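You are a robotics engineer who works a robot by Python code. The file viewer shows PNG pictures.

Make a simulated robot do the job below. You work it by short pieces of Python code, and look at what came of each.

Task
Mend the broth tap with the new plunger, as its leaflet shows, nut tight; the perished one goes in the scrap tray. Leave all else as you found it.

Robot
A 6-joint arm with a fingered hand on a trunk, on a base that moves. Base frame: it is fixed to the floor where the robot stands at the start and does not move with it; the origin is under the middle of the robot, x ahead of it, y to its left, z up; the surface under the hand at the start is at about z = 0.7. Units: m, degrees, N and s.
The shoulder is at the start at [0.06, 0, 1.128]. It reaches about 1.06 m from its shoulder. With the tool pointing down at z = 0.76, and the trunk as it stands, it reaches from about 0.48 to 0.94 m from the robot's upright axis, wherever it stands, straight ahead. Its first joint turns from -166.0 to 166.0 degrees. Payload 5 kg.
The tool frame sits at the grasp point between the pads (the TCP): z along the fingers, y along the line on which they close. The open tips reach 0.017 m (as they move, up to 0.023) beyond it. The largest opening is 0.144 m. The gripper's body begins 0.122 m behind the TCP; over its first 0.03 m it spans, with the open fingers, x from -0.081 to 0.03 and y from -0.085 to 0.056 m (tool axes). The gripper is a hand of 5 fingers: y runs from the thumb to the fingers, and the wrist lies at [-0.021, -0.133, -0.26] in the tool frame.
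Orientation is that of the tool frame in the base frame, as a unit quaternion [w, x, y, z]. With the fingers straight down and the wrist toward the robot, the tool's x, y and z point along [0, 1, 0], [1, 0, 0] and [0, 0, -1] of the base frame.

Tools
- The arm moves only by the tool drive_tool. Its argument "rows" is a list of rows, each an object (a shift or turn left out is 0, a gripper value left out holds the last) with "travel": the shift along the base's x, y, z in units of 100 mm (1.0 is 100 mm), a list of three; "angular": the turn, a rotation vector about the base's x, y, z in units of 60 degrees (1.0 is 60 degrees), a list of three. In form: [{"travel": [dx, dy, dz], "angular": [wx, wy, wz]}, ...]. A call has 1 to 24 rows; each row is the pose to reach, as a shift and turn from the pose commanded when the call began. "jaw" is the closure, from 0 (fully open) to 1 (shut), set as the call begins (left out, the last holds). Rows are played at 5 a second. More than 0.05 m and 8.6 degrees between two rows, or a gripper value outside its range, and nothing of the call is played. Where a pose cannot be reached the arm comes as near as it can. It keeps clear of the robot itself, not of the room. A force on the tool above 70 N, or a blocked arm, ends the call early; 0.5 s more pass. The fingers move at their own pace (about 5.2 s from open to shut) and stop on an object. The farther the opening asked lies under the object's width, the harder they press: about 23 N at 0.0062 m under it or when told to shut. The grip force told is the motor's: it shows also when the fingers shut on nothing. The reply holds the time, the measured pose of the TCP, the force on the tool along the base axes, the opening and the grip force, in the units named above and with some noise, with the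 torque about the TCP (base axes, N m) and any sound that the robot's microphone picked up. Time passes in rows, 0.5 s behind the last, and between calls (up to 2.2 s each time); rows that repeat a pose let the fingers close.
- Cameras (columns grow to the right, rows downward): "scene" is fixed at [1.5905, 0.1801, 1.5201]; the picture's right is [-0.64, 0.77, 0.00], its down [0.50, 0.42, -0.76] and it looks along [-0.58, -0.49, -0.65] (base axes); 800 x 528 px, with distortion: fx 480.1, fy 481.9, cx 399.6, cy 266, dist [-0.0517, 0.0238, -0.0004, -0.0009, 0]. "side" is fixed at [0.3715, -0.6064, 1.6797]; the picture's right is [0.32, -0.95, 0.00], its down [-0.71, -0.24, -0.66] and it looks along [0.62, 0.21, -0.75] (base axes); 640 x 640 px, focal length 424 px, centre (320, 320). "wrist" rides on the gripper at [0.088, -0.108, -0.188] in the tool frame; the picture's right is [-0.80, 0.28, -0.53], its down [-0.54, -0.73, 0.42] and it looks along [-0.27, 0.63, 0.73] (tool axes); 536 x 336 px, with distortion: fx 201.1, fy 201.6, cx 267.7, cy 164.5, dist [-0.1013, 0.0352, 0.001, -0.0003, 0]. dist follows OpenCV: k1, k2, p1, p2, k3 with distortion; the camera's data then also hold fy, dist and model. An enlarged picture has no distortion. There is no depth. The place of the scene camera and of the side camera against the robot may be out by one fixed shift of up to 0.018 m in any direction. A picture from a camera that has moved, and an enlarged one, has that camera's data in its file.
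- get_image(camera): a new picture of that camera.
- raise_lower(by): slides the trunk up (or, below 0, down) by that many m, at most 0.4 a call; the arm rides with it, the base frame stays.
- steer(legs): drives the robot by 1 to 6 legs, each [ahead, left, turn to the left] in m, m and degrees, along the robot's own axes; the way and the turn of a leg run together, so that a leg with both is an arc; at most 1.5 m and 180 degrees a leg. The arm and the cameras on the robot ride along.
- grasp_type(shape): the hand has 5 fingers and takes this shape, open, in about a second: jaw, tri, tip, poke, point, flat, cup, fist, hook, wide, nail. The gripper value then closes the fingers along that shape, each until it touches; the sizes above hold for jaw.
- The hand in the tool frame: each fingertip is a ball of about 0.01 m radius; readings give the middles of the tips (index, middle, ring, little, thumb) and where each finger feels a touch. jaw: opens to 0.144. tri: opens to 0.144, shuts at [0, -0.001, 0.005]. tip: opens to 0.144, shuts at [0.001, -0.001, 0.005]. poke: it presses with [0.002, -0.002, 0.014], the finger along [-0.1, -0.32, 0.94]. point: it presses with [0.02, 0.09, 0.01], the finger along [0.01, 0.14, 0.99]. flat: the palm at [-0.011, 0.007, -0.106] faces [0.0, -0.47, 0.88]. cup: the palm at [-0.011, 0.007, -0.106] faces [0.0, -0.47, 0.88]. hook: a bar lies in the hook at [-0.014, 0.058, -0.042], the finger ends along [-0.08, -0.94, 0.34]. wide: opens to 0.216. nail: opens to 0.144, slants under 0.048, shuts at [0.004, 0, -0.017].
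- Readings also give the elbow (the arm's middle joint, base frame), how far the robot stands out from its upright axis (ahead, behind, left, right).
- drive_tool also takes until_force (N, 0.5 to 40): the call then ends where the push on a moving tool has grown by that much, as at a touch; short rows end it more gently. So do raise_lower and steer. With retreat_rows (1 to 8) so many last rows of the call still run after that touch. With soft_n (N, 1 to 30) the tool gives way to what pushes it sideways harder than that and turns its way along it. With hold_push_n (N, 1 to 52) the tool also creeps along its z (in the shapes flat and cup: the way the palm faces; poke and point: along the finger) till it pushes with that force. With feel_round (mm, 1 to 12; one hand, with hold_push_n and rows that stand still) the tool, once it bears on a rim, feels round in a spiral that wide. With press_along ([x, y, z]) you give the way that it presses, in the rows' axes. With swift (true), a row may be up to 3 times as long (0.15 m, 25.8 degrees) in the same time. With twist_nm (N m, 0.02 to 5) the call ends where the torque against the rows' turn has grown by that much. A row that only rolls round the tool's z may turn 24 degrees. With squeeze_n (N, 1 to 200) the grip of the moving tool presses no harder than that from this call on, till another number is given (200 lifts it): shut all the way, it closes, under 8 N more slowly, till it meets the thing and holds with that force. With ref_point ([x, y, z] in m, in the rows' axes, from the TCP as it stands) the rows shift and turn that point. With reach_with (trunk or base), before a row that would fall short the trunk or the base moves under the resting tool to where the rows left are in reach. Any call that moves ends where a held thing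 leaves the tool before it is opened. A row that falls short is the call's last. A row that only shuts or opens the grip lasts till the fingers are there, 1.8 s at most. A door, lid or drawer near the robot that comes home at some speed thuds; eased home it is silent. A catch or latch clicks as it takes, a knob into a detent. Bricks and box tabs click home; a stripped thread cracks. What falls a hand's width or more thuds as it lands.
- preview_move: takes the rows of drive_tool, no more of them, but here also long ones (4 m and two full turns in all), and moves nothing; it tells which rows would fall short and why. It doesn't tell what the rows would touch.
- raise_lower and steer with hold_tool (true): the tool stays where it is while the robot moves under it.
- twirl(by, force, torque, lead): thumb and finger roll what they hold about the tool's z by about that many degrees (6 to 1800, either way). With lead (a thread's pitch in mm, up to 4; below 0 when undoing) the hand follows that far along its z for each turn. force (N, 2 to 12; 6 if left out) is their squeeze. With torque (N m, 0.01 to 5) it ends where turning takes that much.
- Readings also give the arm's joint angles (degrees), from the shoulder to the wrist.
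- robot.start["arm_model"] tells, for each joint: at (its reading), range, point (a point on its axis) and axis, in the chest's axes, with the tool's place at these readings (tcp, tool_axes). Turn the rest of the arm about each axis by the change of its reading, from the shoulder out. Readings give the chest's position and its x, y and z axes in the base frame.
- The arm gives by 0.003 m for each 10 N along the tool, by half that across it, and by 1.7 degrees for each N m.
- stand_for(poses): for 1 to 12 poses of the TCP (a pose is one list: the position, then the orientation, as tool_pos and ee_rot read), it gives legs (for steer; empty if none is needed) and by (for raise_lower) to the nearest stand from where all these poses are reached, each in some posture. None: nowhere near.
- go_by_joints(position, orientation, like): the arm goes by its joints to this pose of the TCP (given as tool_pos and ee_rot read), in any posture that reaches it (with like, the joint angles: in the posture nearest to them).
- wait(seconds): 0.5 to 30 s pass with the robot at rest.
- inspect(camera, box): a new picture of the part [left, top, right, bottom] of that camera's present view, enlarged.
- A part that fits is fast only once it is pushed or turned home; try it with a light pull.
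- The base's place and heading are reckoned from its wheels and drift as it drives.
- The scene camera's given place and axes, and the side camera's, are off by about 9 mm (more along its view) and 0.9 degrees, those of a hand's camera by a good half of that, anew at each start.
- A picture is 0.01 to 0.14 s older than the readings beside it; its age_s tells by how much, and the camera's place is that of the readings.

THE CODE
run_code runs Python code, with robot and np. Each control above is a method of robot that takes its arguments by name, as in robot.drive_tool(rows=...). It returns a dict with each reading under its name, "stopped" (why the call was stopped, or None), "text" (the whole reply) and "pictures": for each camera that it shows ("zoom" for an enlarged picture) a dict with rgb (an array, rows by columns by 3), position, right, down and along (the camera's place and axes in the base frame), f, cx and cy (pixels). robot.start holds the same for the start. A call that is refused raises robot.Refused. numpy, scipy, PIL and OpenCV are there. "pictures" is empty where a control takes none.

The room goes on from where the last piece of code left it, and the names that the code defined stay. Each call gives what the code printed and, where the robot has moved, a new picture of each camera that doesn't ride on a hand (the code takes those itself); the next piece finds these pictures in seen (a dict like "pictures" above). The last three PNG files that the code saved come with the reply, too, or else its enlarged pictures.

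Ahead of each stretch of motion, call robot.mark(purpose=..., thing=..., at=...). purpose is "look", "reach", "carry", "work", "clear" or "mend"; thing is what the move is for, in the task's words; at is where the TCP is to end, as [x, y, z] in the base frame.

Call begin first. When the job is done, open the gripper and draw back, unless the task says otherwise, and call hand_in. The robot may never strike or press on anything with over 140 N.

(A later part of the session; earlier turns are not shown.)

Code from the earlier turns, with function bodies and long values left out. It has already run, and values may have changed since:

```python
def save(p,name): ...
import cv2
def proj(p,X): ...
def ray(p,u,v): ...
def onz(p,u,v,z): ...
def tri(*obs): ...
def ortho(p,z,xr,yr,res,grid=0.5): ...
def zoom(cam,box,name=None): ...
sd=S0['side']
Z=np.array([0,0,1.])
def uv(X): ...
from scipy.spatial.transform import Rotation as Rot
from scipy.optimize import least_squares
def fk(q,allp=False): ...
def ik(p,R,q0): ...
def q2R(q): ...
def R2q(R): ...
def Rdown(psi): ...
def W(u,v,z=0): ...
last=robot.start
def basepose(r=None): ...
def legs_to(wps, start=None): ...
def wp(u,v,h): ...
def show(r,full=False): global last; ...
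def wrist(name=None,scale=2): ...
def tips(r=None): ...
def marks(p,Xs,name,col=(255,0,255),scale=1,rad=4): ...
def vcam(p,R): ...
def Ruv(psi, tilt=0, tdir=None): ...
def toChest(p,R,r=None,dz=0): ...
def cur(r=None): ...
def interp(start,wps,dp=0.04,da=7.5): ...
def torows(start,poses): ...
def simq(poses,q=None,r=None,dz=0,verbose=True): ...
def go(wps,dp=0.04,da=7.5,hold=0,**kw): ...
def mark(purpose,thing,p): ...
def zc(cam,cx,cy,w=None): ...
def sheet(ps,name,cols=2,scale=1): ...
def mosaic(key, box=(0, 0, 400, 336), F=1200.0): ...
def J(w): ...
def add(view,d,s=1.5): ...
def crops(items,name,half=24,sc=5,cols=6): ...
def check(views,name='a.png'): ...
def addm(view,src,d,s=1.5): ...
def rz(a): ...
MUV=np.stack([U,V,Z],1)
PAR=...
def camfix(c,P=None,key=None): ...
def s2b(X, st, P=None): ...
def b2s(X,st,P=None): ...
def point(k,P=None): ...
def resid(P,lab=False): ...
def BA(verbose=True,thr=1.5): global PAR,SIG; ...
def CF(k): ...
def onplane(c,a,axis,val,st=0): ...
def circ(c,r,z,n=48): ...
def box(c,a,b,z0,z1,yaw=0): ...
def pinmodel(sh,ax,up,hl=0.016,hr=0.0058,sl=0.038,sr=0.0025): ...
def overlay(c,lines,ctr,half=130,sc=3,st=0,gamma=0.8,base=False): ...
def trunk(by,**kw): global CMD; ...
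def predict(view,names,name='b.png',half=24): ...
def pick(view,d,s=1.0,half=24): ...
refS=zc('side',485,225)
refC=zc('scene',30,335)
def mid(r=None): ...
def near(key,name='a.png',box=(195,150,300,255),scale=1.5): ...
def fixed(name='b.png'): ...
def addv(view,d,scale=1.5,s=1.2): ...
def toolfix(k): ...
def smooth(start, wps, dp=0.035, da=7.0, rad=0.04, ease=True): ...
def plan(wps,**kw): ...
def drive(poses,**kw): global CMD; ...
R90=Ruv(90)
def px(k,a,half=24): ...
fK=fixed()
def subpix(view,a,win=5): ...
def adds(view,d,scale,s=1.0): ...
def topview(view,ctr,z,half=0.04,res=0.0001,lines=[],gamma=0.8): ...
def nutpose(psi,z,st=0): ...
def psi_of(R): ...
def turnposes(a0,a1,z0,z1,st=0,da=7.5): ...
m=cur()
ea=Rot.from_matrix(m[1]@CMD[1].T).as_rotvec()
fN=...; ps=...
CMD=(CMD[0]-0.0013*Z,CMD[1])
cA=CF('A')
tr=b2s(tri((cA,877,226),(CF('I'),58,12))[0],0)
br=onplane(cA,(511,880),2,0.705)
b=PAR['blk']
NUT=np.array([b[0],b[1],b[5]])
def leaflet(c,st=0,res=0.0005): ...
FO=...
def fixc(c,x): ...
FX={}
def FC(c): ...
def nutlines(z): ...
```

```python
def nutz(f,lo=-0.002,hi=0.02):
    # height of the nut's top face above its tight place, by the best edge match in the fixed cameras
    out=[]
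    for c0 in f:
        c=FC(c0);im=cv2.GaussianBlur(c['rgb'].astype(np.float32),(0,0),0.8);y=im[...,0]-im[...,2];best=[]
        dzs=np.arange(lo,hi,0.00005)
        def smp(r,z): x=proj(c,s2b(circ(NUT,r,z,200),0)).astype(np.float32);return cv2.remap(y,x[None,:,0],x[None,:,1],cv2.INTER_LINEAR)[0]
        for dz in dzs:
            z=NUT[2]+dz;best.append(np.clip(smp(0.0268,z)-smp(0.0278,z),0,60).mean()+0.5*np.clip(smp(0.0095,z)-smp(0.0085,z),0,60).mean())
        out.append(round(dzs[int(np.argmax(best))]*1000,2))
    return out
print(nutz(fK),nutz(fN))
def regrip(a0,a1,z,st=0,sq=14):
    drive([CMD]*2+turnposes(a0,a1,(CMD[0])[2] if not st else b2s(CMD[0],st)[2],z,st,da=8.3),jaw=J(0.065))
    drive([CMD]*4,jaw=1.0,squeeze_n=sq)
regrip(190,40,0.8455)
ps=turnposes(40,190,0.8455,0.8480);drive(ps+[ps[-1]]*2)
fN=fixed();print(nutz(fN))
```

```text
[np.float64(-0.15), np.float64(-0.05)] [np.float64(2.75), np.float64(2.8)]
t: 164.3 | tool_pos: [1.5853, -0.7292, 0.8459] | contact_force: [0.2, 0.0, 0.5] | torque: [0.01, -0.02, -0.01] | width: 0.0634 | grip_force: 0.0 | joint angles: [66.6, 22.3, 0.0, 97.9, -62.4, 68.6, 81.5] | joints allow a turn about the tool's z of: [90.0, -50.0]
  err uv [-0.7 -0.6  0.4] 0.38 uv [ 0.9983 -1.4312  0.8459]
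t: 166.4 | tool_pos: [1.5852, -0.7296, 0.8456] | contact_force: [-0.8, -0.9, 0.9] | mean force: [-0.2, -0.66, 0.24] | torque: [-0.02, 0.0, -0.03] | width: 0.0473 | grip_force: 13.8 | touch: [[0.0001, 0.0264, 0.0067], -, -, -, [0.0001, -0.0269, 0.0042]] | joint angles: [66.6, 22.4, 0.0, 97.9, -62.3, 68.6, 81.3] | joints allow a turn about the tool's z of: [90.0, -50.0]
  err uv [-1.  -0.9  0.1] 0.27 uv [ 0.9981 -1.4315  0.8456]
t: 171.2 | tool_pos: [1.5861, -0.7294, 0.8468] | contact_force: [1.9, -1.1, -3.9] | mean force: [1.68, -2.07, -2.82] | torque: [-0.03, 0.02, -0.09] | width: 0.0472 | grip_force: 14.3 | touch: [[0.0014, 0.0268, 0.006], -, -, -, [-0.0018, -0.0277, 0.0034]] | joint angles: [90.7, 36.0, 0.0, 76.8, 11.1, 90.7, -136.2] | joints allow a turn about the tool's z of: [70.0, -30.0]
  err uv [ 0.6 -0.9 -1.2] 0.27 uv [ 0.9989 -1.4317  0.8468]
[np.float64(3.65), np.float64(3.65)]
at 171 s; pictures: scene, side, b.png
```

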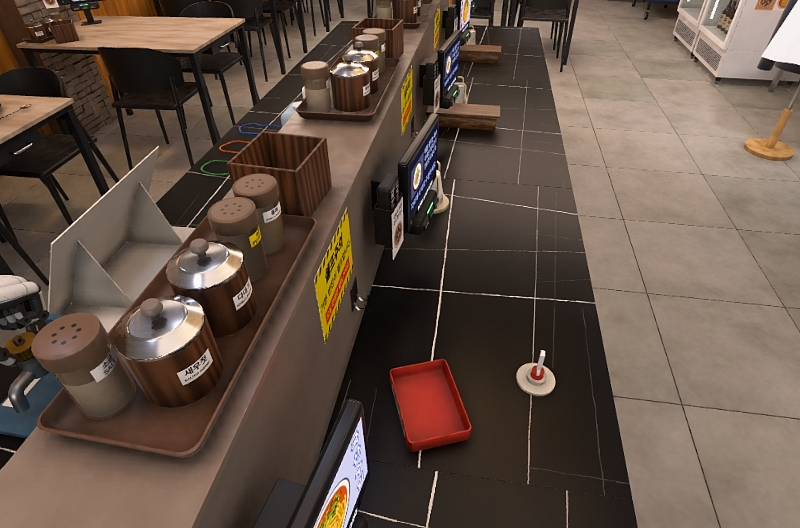

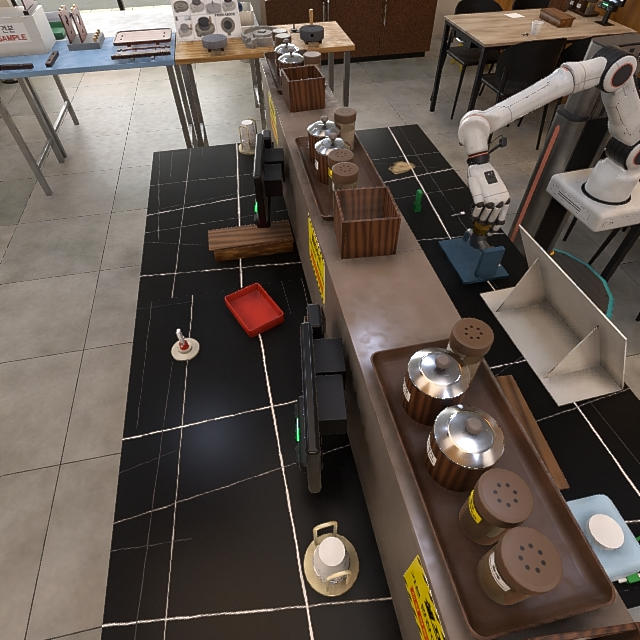

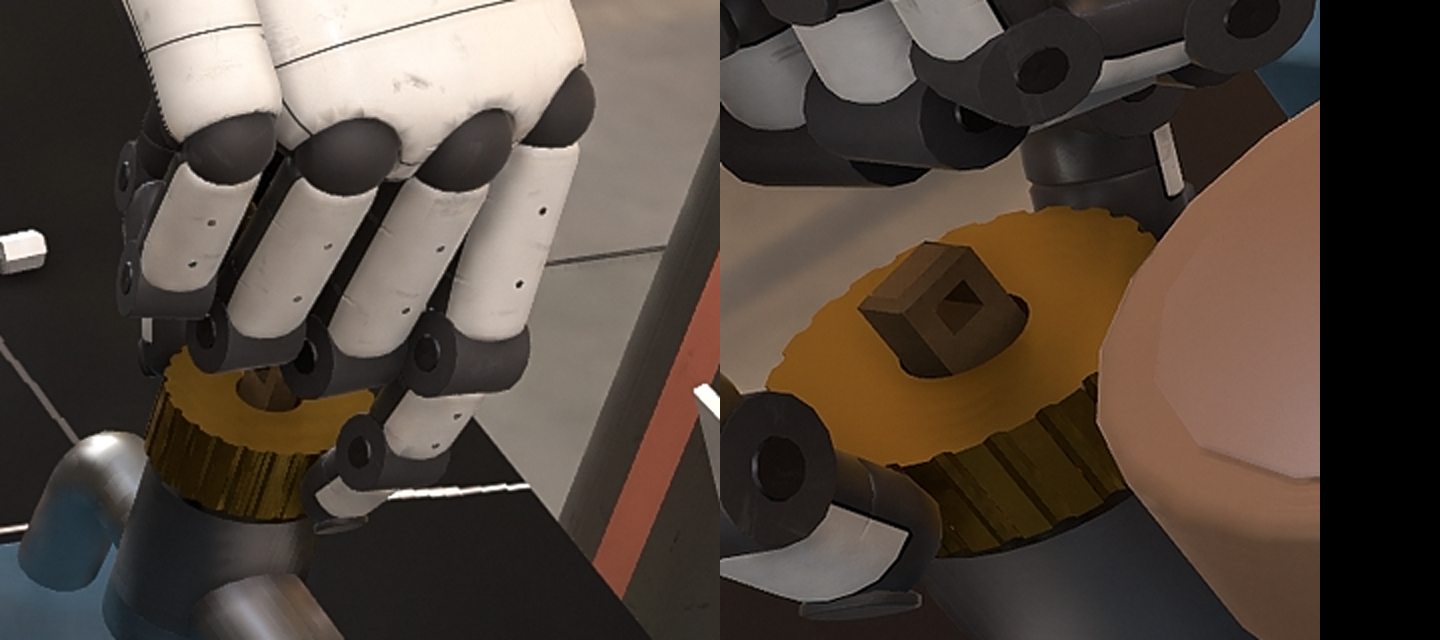

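```python
ANG=666;off=False
for k in range(3):
    z0=NUT[2]-0.005+ANG/360*0.002
    regrip(psi_of(CMD[1]),40,z0)
    for a0,a1,za,zb in ((40,115,z0,z0+0.002),(115,190,z0+0.002,z0+0.0025)):
        r=drive(turnposes(a0,a1,za,zb));ANG+=75
        fN=fixed();h=np.mean(nutz(fN))+0.1;print('ANG',ANG,'rise',nutz(fN),'thread would give',ANG/180)
        if abs(h-ANG/180)>0.6 or r['stopped']: off=True;break
    if off: break
```

```text
t: 177.5 | tool_pos: [1.5858, -0.7294, 0.8471] | contact_force: [0.3, 0.0, 0.6] | torque: [0.01, 0.02, -0.03] | width: 0.0633 | grip_force: 0.1 | joint angles: [66.6, 22.4, 0.0, 97.7, -62.4, 69.1, 81.1] | joints allow a turn about the tool's z of: [90.0, -50.0]
  err uv [-0.3 -1.1  0.8] 0.16 uv [ 0.9987 -1.4316  0.8471]
t: 179.3 | tool_pos: [1.5861, -0.7294, 0.8466] | contact_force: [-1.3, 0.1, 0.6] | mean force: [0.37, 0.17, 0.24] | torque: [0.03, 0.01, 0.0] | width: 0.0479 | grip_force: 14.3 | touch: [[0.001, 0.0269, 0.0059], -, -, -, [-0.0017, -0.0274, 0.0035]] | joint angles: [66.6, 22.4, 0.0, 97.8, -62.4, 69.0, 81.1] | joints allow a turn about the tool's z of: [90.0, -50.0]
  err uv [-0.1 -1.2  0.3] 0.15 uv [ 0.9989 -1.4317  0.8466]
t: 181.9 | tool_pos: [1.5851, -0.7293, 0.8462] | contact_force: [-0.3, -0.8, -2.0] | torque: [-0.02, 0.02, -0.04] | width: 0.0479 | grip_force: 14.6 | touch: [[0.0012, 0.0261, 0.0065], -, -, -, [-0.0006, -0.0271, 0.0033]] | joint angles: [83.4, 13.4, 0.0, 110.2, 17.1, 25.3, -40.6] | joints allow a turn about the tool's z of: [0.0, -110.0]
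  err uv [-0.4 -0.7 -2.1] 0.51 uv [ 0.9981 -1.4311  0.8462]
ANG 741 rise [np.float64(3.95), np.float64(3.95)] thread would give 4.116666666666666
t: 184.5 | tool_pos: [1.5845, -0.7291, 0.8496] | contact_force: [-0.3, -2.9, -2.1] | torque: [0.0, -0.04, -0.02] | width: 0.0468 | grip_force: 13.8 | touch: [[0.0003, 0.0265, 0.0062], -, -, -, [-0.0002, -0.0267, 0.0042]] | joint angles: [90.7, 35.8, 0.0, 76.9, 11.3, 90.7, -136.7] | joints allow a turn about the tool's z of: [70.0, -30.0]
  err uv [-0.6  0.2  0.8] 0.42 uv [ 0.9977 -1.4307  0.8496]
ANG 816 rise [np.float64(4.4), np.float64(4.45)] thread would give 4.533333333333333
t: 190.2 | tool_pos: [1.5855, -0.7287, 0.8492] | contact_force: [0.1, -0.4, 0.1] | torque: [0.0, 0.01, 0.01] | width: 0.0643 | grip_force: 0.1 | joint angles: [66.6, 22.2, 0.0, 97.8, -62.4, 68.9, 81.2] | joints allow a turn about the tool's z of: [90.0, -50.0]
  err uv [-0.2 -0.3  2.1] 0.36 uv [ 0.9988 -1.4308  0.8492]
t: 192.3 | tool_pos: [1.5862, -0.7291, 0.8473] | contact_force: [-0.2, -1.4, -0.3] | mean force: [-0.18, -0.4, -0.11] | torque: [0.0, -0.02, -0.05] | width: 0.0479 | grip_force: 14.0 | touch: [[0.0004, 0.0264, 0.0067], -, -, -, [0.0001, -0.0269, 0.0038]] | joint angles: [66.6, 22.2, 0.0, 97.8, -62.4, 69.0, 81.1] | joints allow a turn about the tool's z of: [90.0, -50.0]
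  err uv [ 0.2 -1.   0.2] 0.3 uv [ 0.9992 -1.4315  0.8473]
t: 195.0 | tool_pos: [1.5853, -0.728, 0.8484] | contact_force: [2.1, -1.1, -0.8] | torque: [0.0, 0.02, -0.07] | width: 0.048 | grip_force: 14.3 | touch: [[0.0016, 0.0264, 0.0056], -, -, -, [-0.0006, -0.0282, 0.0036]] | joint angles: [83.5, 13.4, 0.0, 110.0, 17.5, 25.6, -41.0] | joints allow a turn about the tool's z of: [0.0, -110.0]
  err uv [ 0.4  0.3 -0.7] 0.17 uv [ 0.999  -1.4301  0.8484]
ANG 891 rise [np.float64(4.7), np.float64(4.7)] thread would give 4.95
t: 197.5 | tool_pos: [1.5851, -0.7285, 0.8489] | contact_force: [-0.4, -0.5, -1.4] | torque: [-0.02, -0.02, -0.05] | width: 0.0476 | grip_force: 14.0 | touch: [[0.0011, 0.0259, 0.0061], -, -, -, [0.0, -0.0274, 0.0044]] | joint angles: [90.8, 35.8, 0.0, 76.9, 11.6, 90.7, -136.7] | joints allow a turn about the tool's z of: [70.0, -30.0]
  err uv [ 0.2  0.4 -0.7] 0.62 uv [ 0.9985 -1.4305  0.8489]
ANG 966 rise [np.float64(5.25), np.float64(5.25)] thread would give 5.366666666666666
t: 203.2 | tool_pos: [1.5857, -0.728, 0.8483] | contact_force: [-1.1, 0.5, -0.6] | torque: [-0.02, -0.04, 0.03] | width: 0.0642 | grip_force: 0.0 | joint angles: [66.7, 22.3, 0.0, 97.5, -62.2, 69.2, 80.7] | joints allow a turn about the tool's z of: [90.0, -50.0]
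  err uv [0.3 0.2 0.4] 0.12 uv [ 0.9993 -1.4303  0.8483]
t: 205.1 | tool_pos: [1.5865, -0.73, 0.8487] | contact_force: [-0.2, -0.3, -0.1] | mean force: [0.44, 0.14, 0.03] | torque: [0.01, -0.04, -0.01] | width: 0.0489 | grip_force: 13.8 | touch: [[0.0011, 0.0266, 0.0056], -, -, -, [0.0, -0.0271, 0.004]] | joint angles: [66.7, 22.4, 0.0, 97.5, -62.2, 69.2, 80.5] | joints allow a turn about the tool's z of: [90.0, -50.0]
  err uv [-0.  -1.9  0.8] 0.15 uv [ 0.999  -1.4325  0.8487]
t: 207.8 | tool_pos: [1.5851, -0.7292, 0.8498] | contact_force: [-1.7, -0.5, 0.6] | torque: [0.0, -0.02, -0.04] | width: 0.0481 | grip_force: 13.7 | touch: [[0.001, 0.0256, 0.0059], -, -, -, [-0.0001, -0.0268, 0.0037]] | joint angles: [83.5, 13.3, 0.0, 110.1, 17.1, 25.5, -40.3] | joints allow a turn about the tool's z of: [0.0, -110.0]
  err uv [-0.4 -0.6 -0.1] 0.27 uv [ 0.9982 -1.4311  0.8498]
ANG 1041 rise [np.float64(5.55), np.float64(5.55)] thread would give 5.783333333333333
t: 210.4 | tool_pos: [1.5857, -0.7292, 0.8503] | contact_force: [1.1, -2.3, -2.3] | torque: [-0.03, -0.02, 0.03] | width: 0.0474 | grip_force: 13.9 | touch: [[0.0013, 0.0256, 0.0059], -, -, -, [-0.001, -0.0267, 0.004]] | joint angles: [90.9, 35.7, 0.0, 76.8, 11.4, 91.0, -136.7] | joints allow a turn about the tool's z of: [70.0, -30.0]
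  err uv [ 0.4 -0.5 -0.1] 0.49 uv [ 0.9987 -1.4314  0.8503]
ANG 1116 rise [np.float64(6.4), np.float64(7.1)] thread would give 6.2
at 210 s; pictures: scene, side, b.png
```

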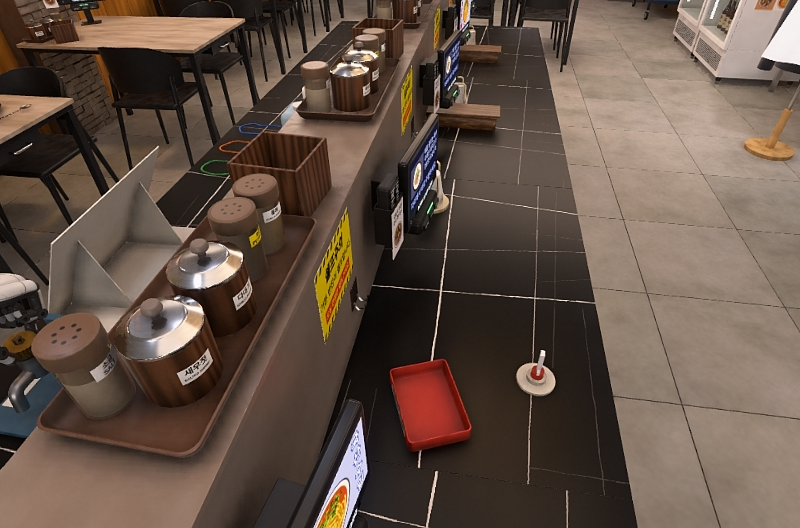

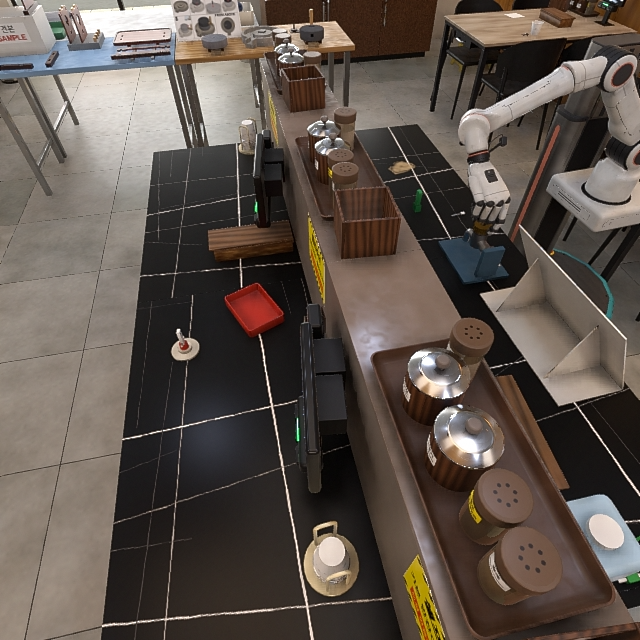

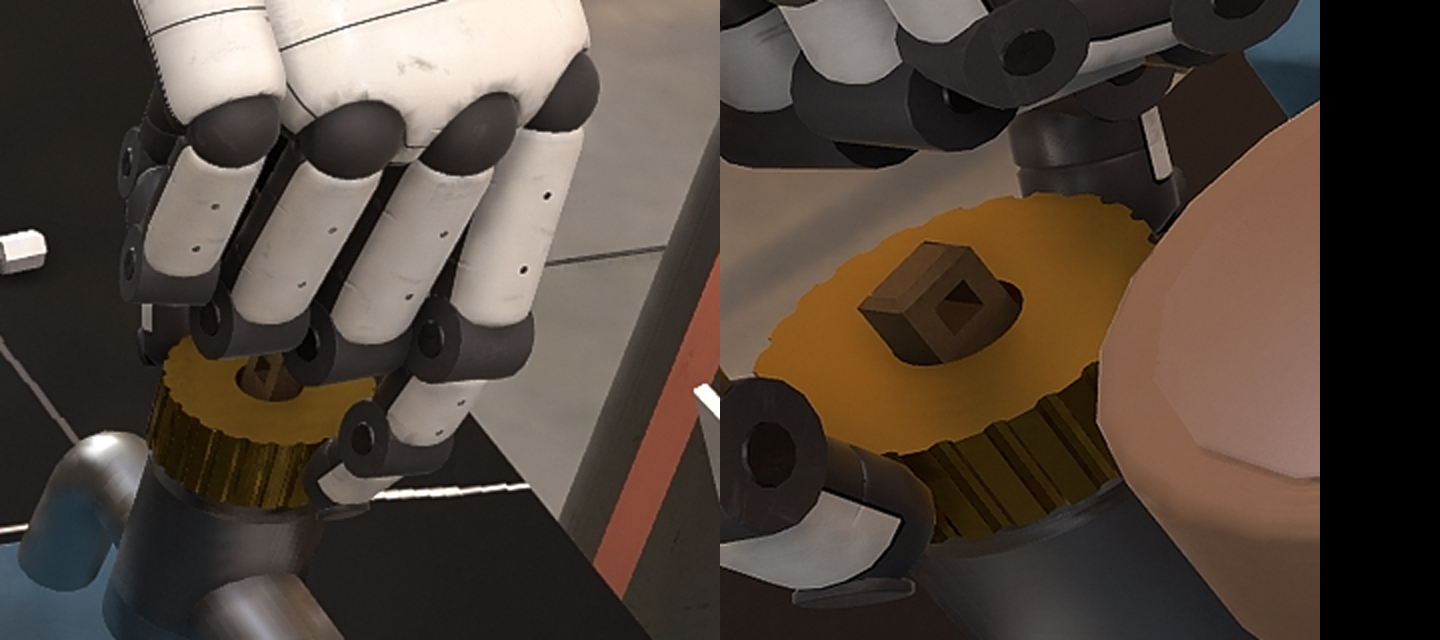

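```python
NUTREST=W(1.18,-1.32,0.716)
mark('carry','nut',NUTREST)
go([(CMD[0]+0.008*Z,CMD[1],0.002),(CMD[0]+0.048*Z,CMD[1],0.005)],until_force=6)
near('P',box=(160,130,320,320),scale=1.0);fP=fixed()
```

```text
t: 213.2 | tool_pos: [1.5864, -0.7298, 0.8988] | contact_force: [0.3, -0.5, -1.6] | torque: [-0.01, 0.01, 0.01] | width: 0.048 | grip_force: 13.9 | touch: [[0.0013, 0.0264, 0.0059], -, -, -, [0.0006, -0.027, 0.004]] | joint angles: [90.9, 33.5, 0.0, 73.4, 8.3, 96.7, -135.5] | joints allow a turn about the tool's z of: [70.0, -30.0]
  err uv [ 0.7 -1.4  0.4] 0.42 uv [ 0.999  -1.4322  0.8988]
at 213 s; pictures: scene, side, a.png, b.png
```

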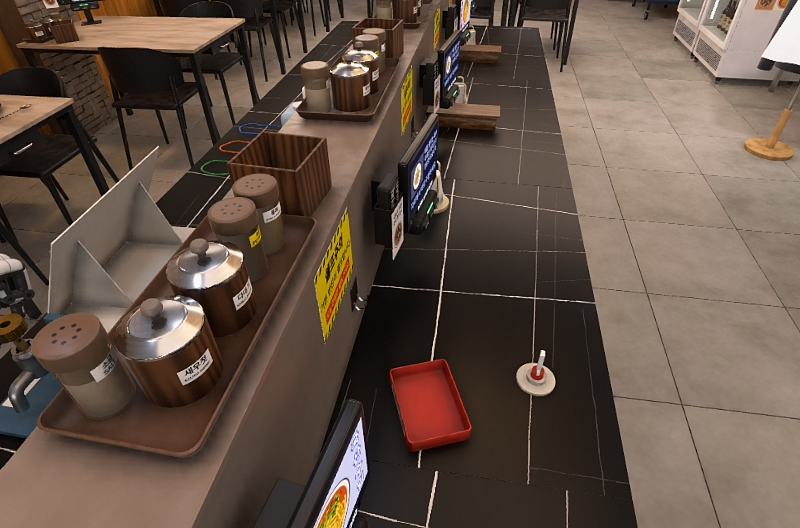

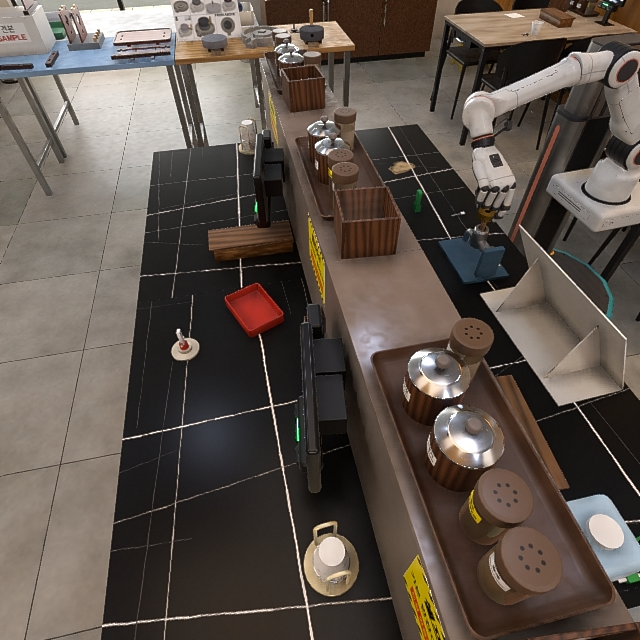

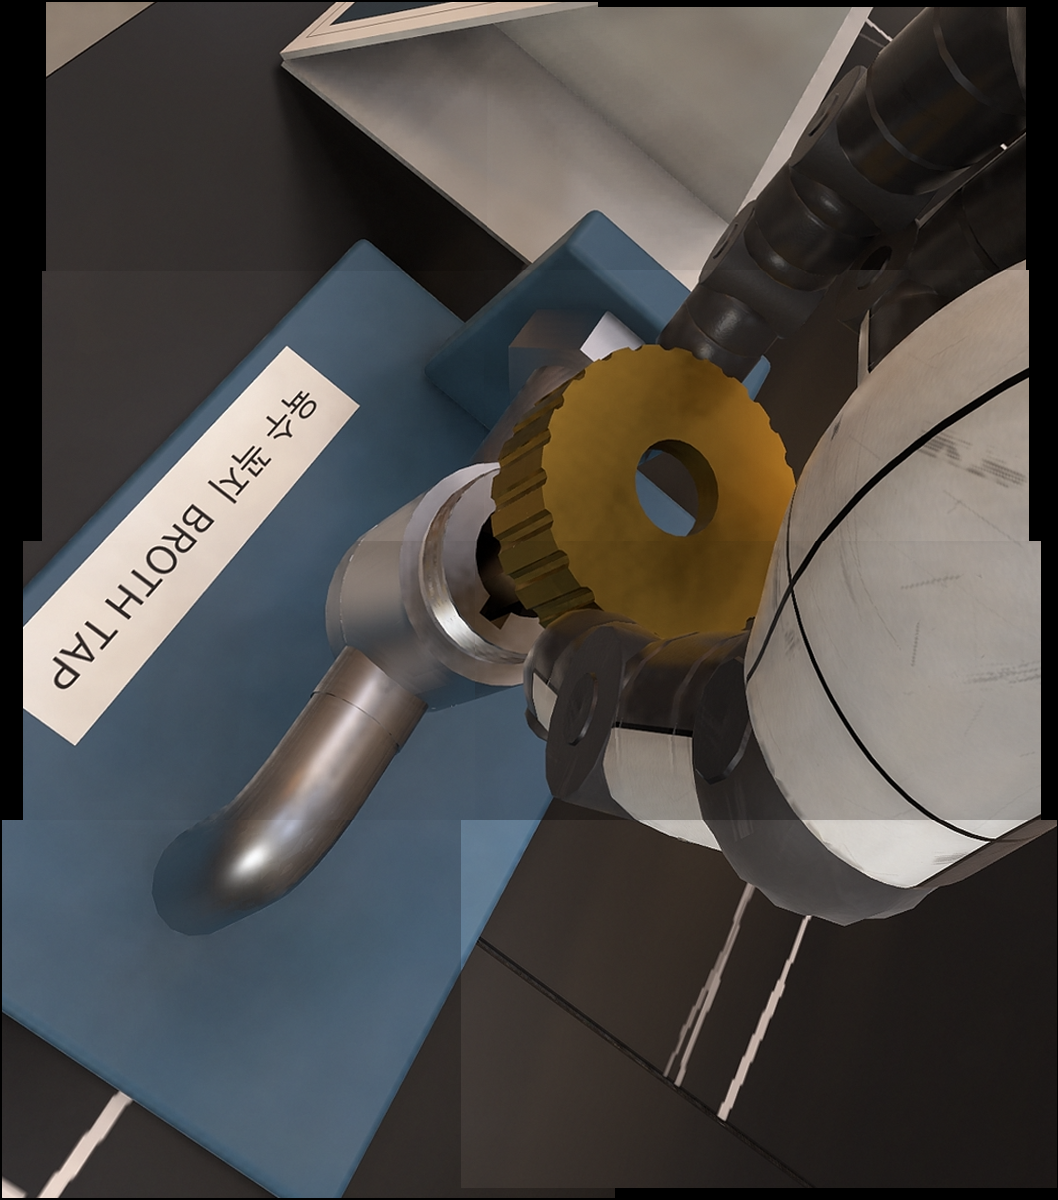

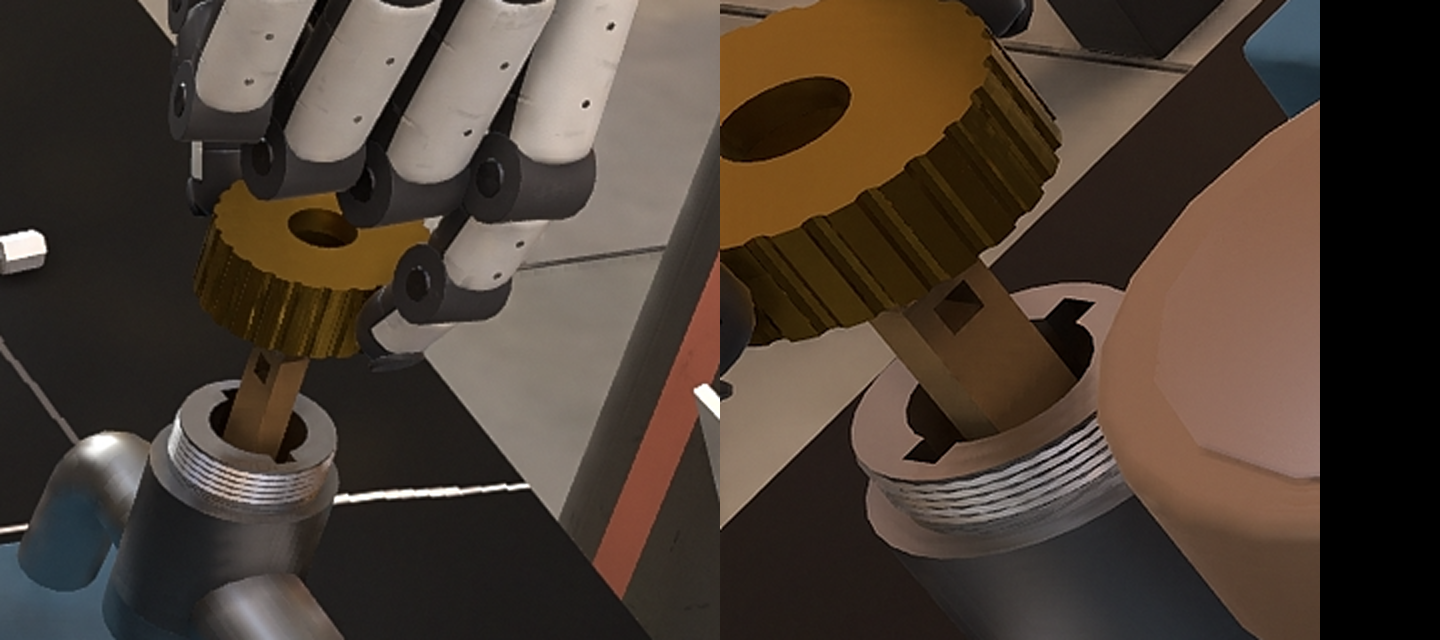

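```python
R140=Ruv(140)
drive(plan([(W(1.16,-1.33,0.89),Ruv(160)),(NUTREST+0.01*Z,R140)],rad=0.09))
go([(NUTREST-0.004*Z,R140,0.002)],until_force=2.5)
near('Q',box=(190,130,320,270),scale=1.0);sheet([zc('side',*proj(sd,NUTREST))],'b.png',1,1.2)
```

```text
12 rows; max dq [3. 2. 0. 3. 4. 7. 4.] end [ 106.   46.    0.   78.   32.   55. -107.] min|j6| 55.0 err 0.0
t: 216.7 | tool_pos: [1.6856, -0.5435, 0.7283] | contact_force: [-0.6, -0.4, -2.6] | torque: [0.01, 0.0, 0.01] | width: 0.0478 | grip_force: 13.7 | touch: [[0.0009, 0.0269, 0.0058], -, -, -, [-0.001, -0.0271, 0.0036]] | joint angles: [105.8, 45.6, 0.0, 78.5, 32.0, 54.7, -106.7] | joints allow a turn about the tool's z of: [40.0, -50.0]
  err uv [-1.2 -1.7  2.3] 0.32 uv [ 1.1788 -1.3217  0.7283]
t: 218.6 | tool_pos: [1.6846, -0.5423, 0.718] | contact_force: [-0.1, 0.7, -1.2] | torque: [0.02, 0.05, 0.03] | width: 0.0483 | grip_force: 13.7 | touch: [[0.0006, 0.0256, 0.006], -, -, -, [-0.0002, -0.0284, 0.0038]] | joint angles: [105.8, 46.7, 0.0, 78.1, 32.7, 54.2, -107.3] | joints allow a turn about the tool's z of: [40.0, -50.0] | stopped in row 7: the force on the tool changed by as much as was asked; the commanded pose now lies on the row's line, as far along as the tool got
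  stopped; cmd [ 1.18  -1.32   0.718] meas [ 1.1786 -1.3202  0.718 ]
at 219 s; pictures: scene, side, a.png, b.png
```

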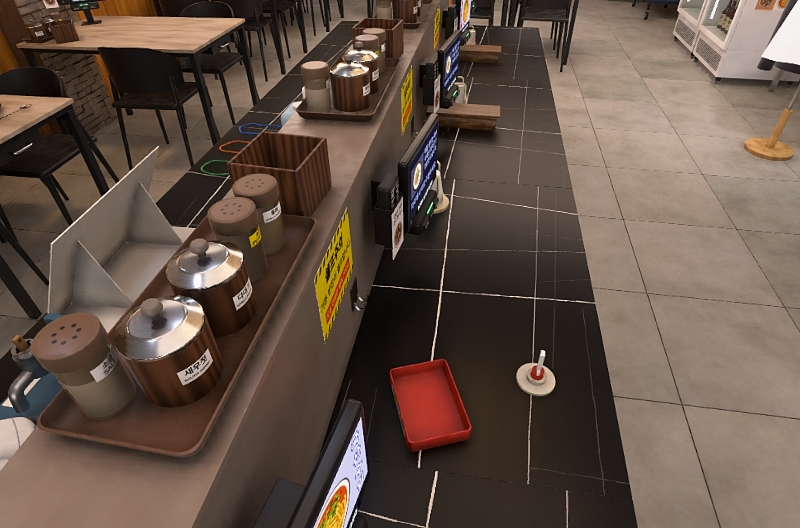

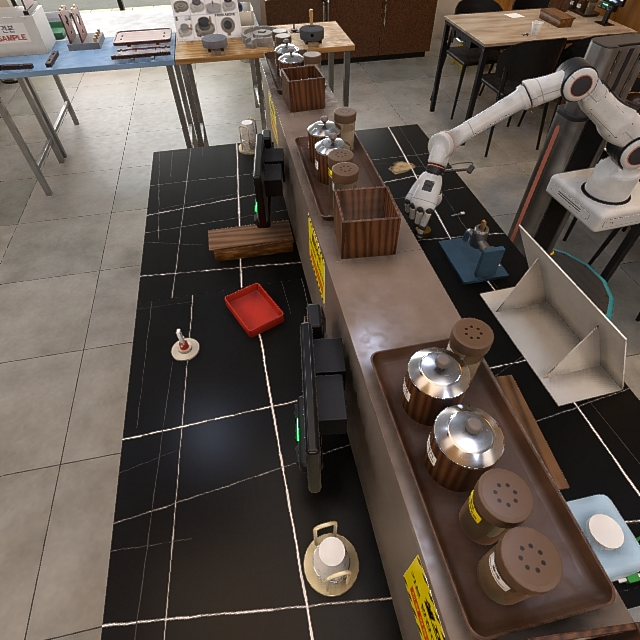

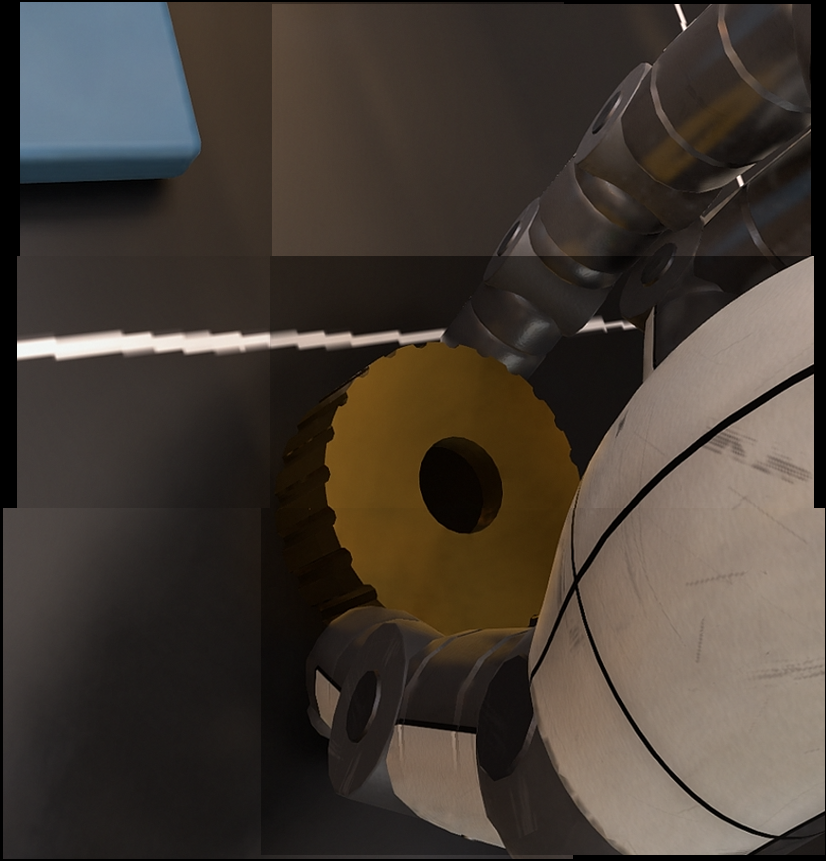

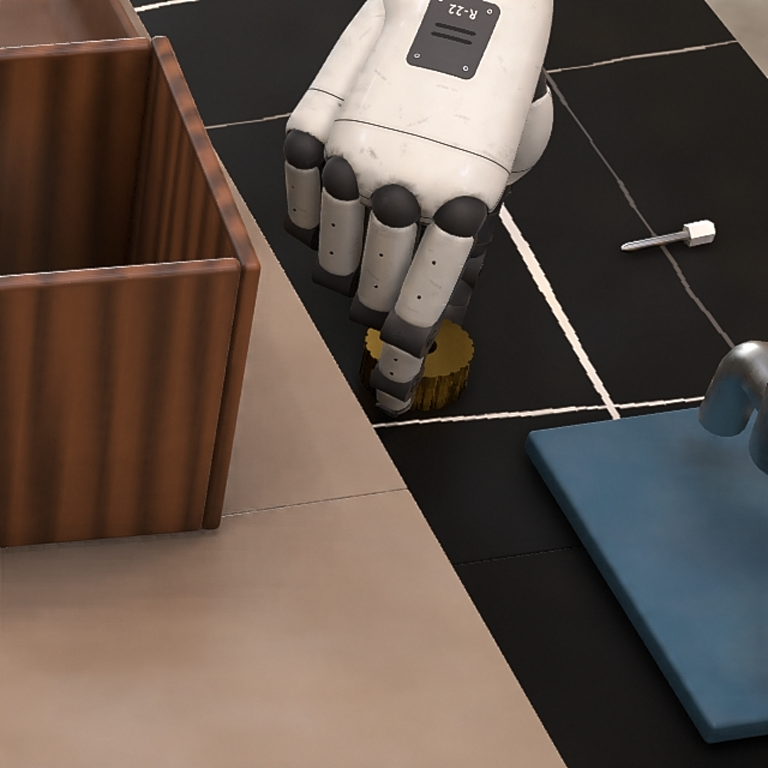

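```python
mark('clear','nut',CMD[0]+0.04*Z)
drive([CMD]*3+interp(CMD,[(CMD[0]+0.008*Z,R140),(CMD[0]+0.035*Z,R140,0.015)]),jaw=J(0.068))
PLG=W(NUT[0],NUT[1]+0.0005,0.8635)
mark('reach','perished plunger',PLG)
drive(plan([(W(1.16,-1.335,0.92),Ruv(122)),(PLG+0.075*Z,R90),(PLG+0.05*Z,R90)],rad=0.07),jaw=J(0.028))
near('R',box=(150,150,310,320),scale=1.1);fR=fixed()
```

```text
t: 221.2 | tool_pos: [1.6856, -0.541, 0.7527] | contact_force: [0.1, 0.0, -0.7] | torque: [-0.01, -0.01, -0.03] | width: 0.0678 | grip_force: 0.0 | joint angles: [105.8, 44.0, 0.0, 77.5, 29.7, 56.9, -104.9] | joints allow a turn about the tool's z of: [40.0, -50.0]
  err uv [ 0.1  0.4 -0.3] 0.32 uv [ 1.1801 -1.3196  0.7527]
13 rows; max dq [ 5.  5.  0.  5. 13.  5. 20.] end [ 76.   8.   0. 107. -30.  36.  22.] min|j6| 36.0 err 0.0
t: 225.0 | tool_pos: [1.585, -0.7319, 0.9118] | contact_force: [0.1, 0.2, 1.1] | torque: [0.0, -0.02, -0.01] | width: 0.031 | grip_force: 0.0 | joint angles: [76.5, 7.9, 0.0, 107.3, -29.6, 35.3, 22.8] | joints allow a turn about the tool's z of: [120.0, -10.0]
  err uv [-2.  -3.1 -1.7] 0.27 uv [ 0.9967 -1.4333  0.9118]
at 225 s; pictures: scene, side, a.png, b.png
```

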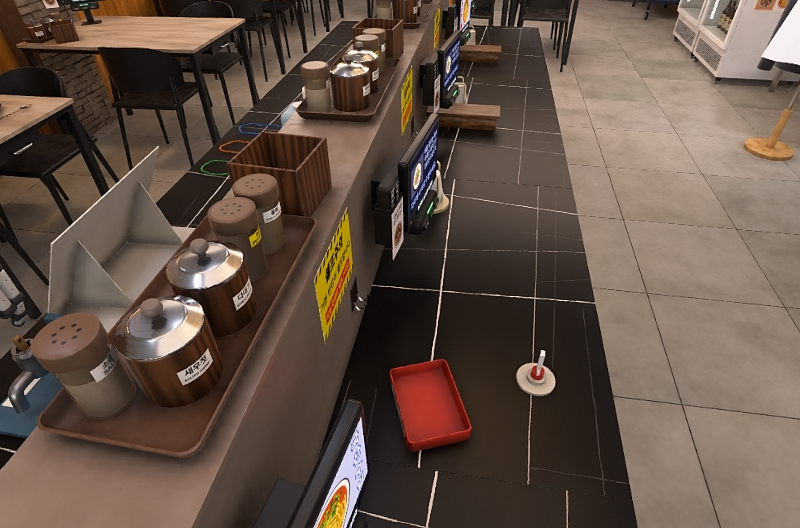

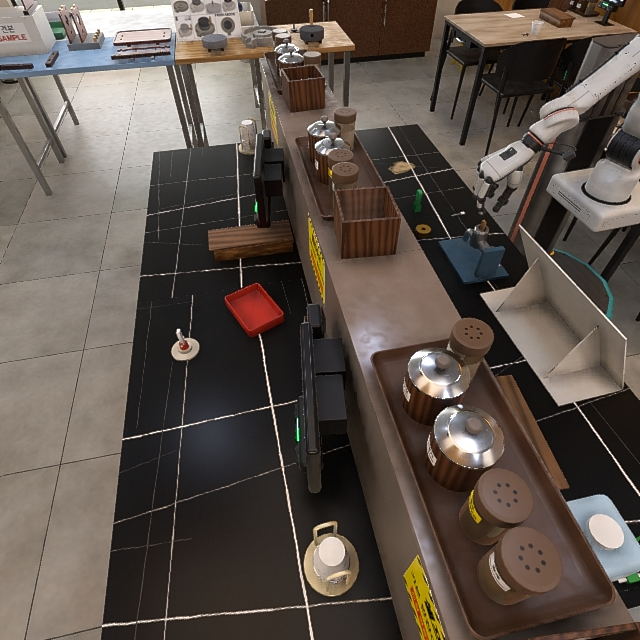

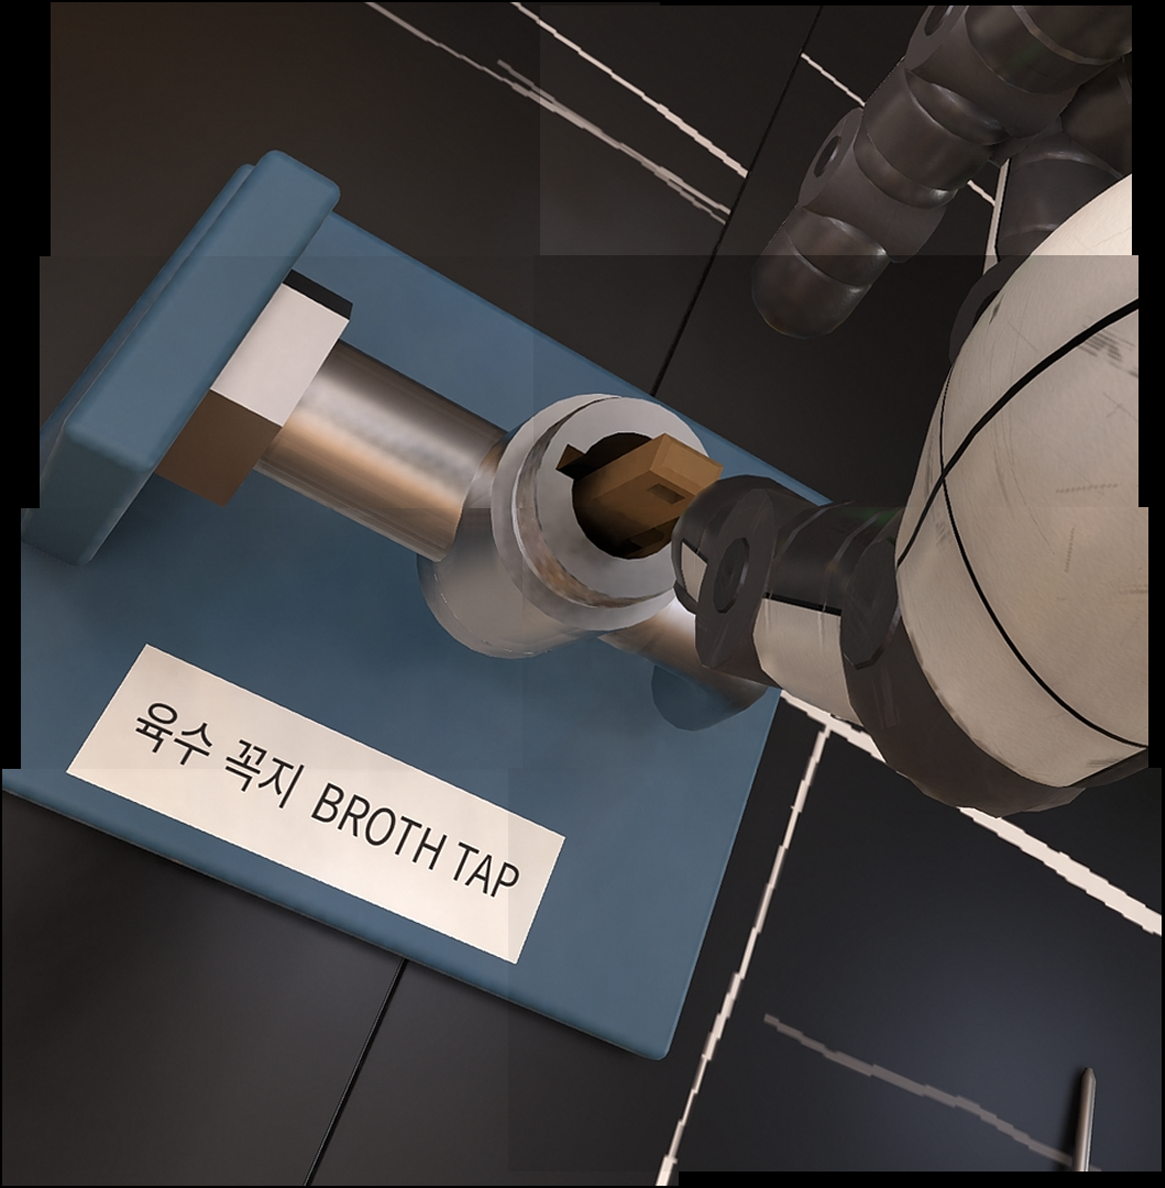

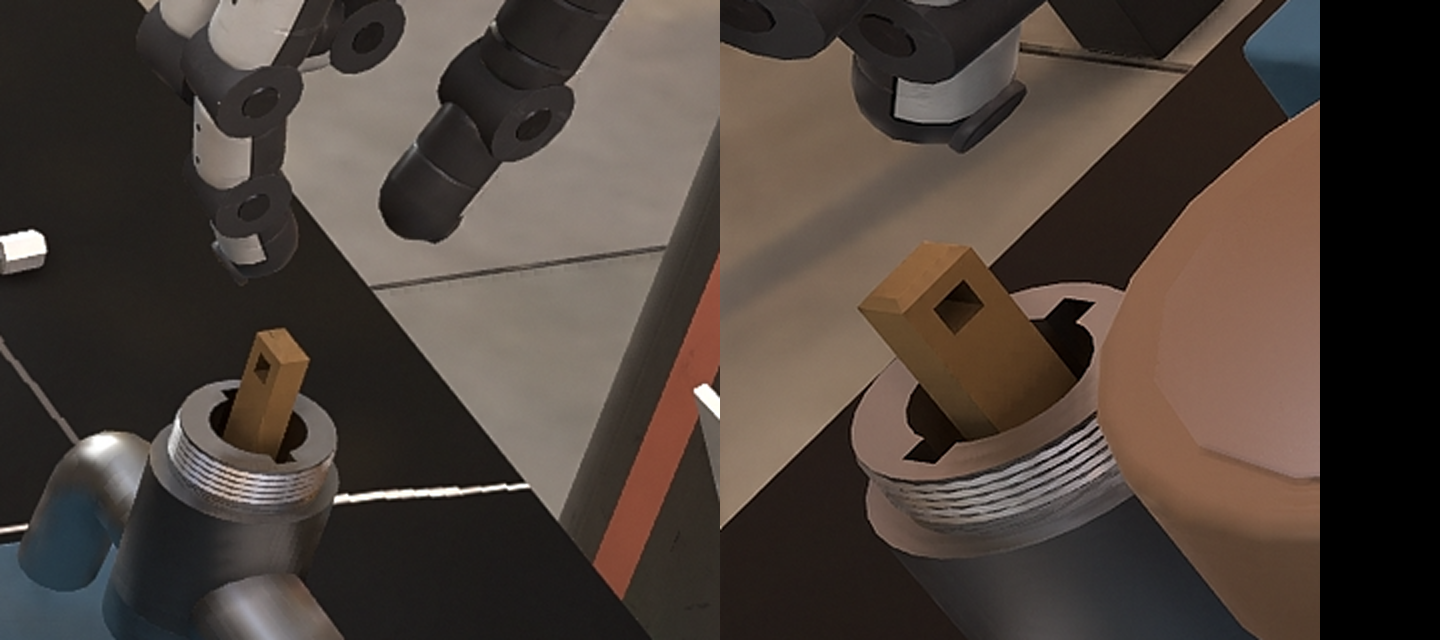

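```python
adds('R',{'L1':(146,644),'L2':(566,837),'L3':(517,964),'L4':(66,772),'hex2':(282,428),'hex3':(350,319),'Cg':(498,62),'Cw':(802,54),'Cge':(764,1018)},1.1)
adds('P',{'L1':(360,406),'L2':(75,746),'L4':(287,346),'hex2':(580,349)},1.0)
BA(False);print({k:np.round(PAR[k],4) for k in ('mp','mr','blk','lab','zc')})
b=PAR['blk'];print(b[[0,1,5]]-NUT)
print(toolfix('R')[0]@MUV,CMD[0]@MUV)
ZB=NUT[2]-0.0062
def bodylines(): return [circ(NUT,0.0128,ZB),circ(NUT,0.021,ZB)]+box(NUT,0.0168,0.003,ZB,ZB)[:1]
def stemlines(c,ztop,yaw=0):
    zh=ztop-0.0085;o=np.array([c[0],c[1],0])
    return box(c,0.007,0.004,ztop-0.025,ztop-0.0012,yaw)[1:]+[np.array([o+rz(yaw)@[sx*0.003,sy*0.004,zh+sz*0.003] for sx,sz in((-1,-1),(1,-1),(1,1),(-1,1),(-1,-1))]) for sy in(-1,1)]
ZST=NUT[2]+0.0195
mod=bodylines()+stemlines(NUT,ZST)
sheet([overlay(CF('R'),mod,NUT,128,2),overlay(FC(fR[1]),mod,NUT,85,3),overlay(FC(fR[0]),mod,NUT,51,5)],'a.png',3)
```

```text
{'mp': array([ 0.0078, -0.0029,  0.0053]), 'mr': array([-0.0003,  0.0041, -0.003 ]), 'blk': array([ 0.9987, -1.4309, -0.1736,  0.015 ,  0.0111,  0.8476,  0.8742]), 'lab': array([ 0.9987, -1.4888,  0.7175, -0.0559,  0.06  ,  0.015 ]), 'zc': array([0.701])}
[ 0.00003671 -0.00012548 -0.00001757]
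[ 0.99796469 -1.4310162   0.91346084] [ 0.99870363 -1.43028669  0.9135    ]
at 225 s; pictures: a.png
```

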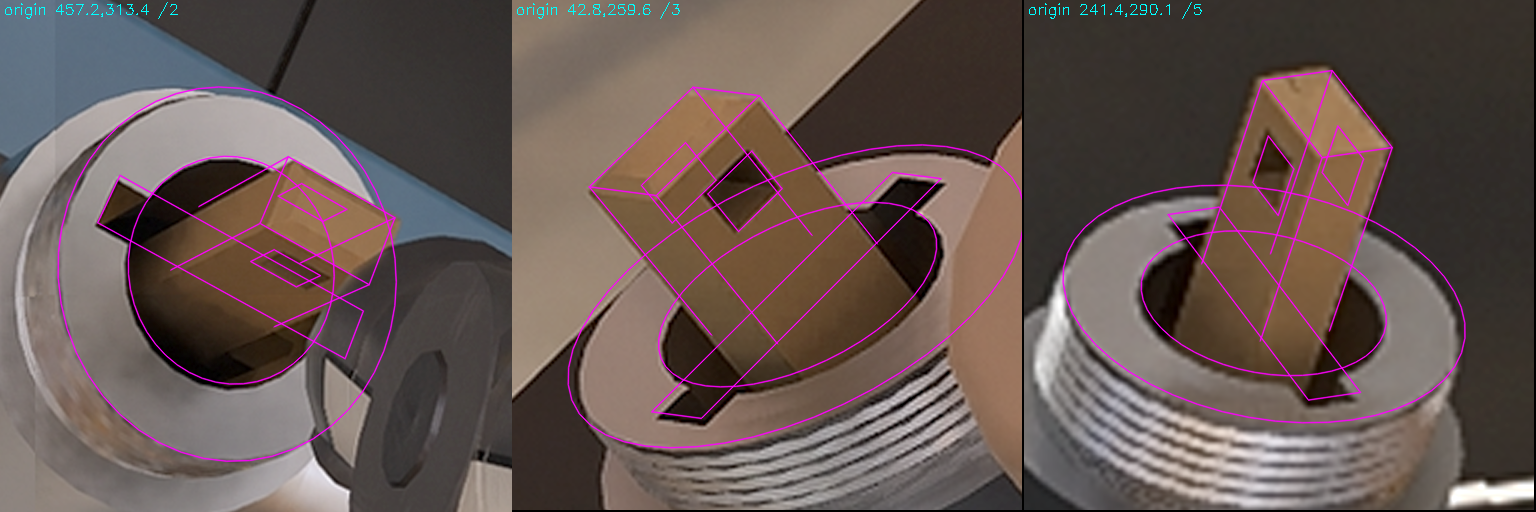

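```python
ZB=NUT[2]-0.007;ZST=NUT[2]+0.0197
PLG=W(NUT[0]+0.0009,NUT[1]+0.0008,0.8636)
drive(smooth(CMD,[(PLG,R90)],dp=0.018),jaw=J(0.022))
drive([CMD]*5,jaw=1.0,squeeze_n=14);print(last['fingertips'])
fS0=fixed('c.png')
if last['width']>0.001 or last.get('touch'):
    mark('work','perished plunger',PLG+0.085*Z)
    go([(CMD[0]+0.008*Z,R90,0.002),(CMD[0]+0.085*Z,R90,0.005)],until_force=14)
near('S',box=(160,150,310,330),scale=1.1);fS=fixed()
```

```text
t: 226.5 | tool_pos: [1.5861, -0.7294, 0.8643] | contact_force: [-0.4, -2.1, 4.2] | torque: [0.02, 0.02, -0.04] | width: 0.0247 | grip_force: 13.8 | touch: [[0.0071, 0.0055, 0.0028], -, -, -, [0.0013, -0.0036, 0.002]] | joint angles: [76.8, 11.0, 0.0, 110.8, -32.4, 28.0, 29.8] | joints allow a turn about the tool's z of: [140.0, 0.0]
  err uv [-0.7 -1.8  0.7] 0.27 uv [ 0.9989 -1.4317  0.8643]
t: 227.7 | tool_pos: [1.5857, -0.7283, 0.865] | contact_force: [-2.8, -1.5, 3.7] | mean force: [-1.49, -2.13, 3.77] | torque: [-0.01, 0.01, -0.03] | width: 0.0149 | grip_force: 14.1 | touch: [[0.0034, 0.0041, 0.0033], -, -, -, [-0.0018, -0.003, 0.0032]] | joint angles: [76.8, 11.0, 0.0, 110.8, -32.4, 28.0, 29.9] | joints allow a turn about the tool's z of: [140.0, 0.0]
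  err uv [-0.5 -0.6  1.4] 0.34 uv [ 0.9991 -1.4306  0.865 ]
[[0.0027, 0.0117, 0.004], [-0.0125, -0.0032, -0.0837], [-0.0356, -0.0069, -0.0929], [-0.0527, -0.0081, -0.0996], [-0.0012, -0.0124, 0.0019]]
t: 229.6 | tool_pos: [1.5851, -0.7279, 0.8882] | contact_force: [-0.2, -0.1, 0.2] | torque: [-0.01, -0.04, -0.03] | width: 0.0022 | grip_force: 0.0 | joint angles: [76.8, 9.5, 0.0, 109.0, -30.7, 31.6, 25.9] | joints allow a turn about the tool's z of: [130.0, 0.0] | stopped in row 8: the held thing left the tool; the commanded pose is now the measured one
  cmd reset to measured; err 0.0604 0.27 uv [ 0.9988 -1.4299  0.8882]
at 230 s; pictures: scene, side, c.png, a.png, b.png
```

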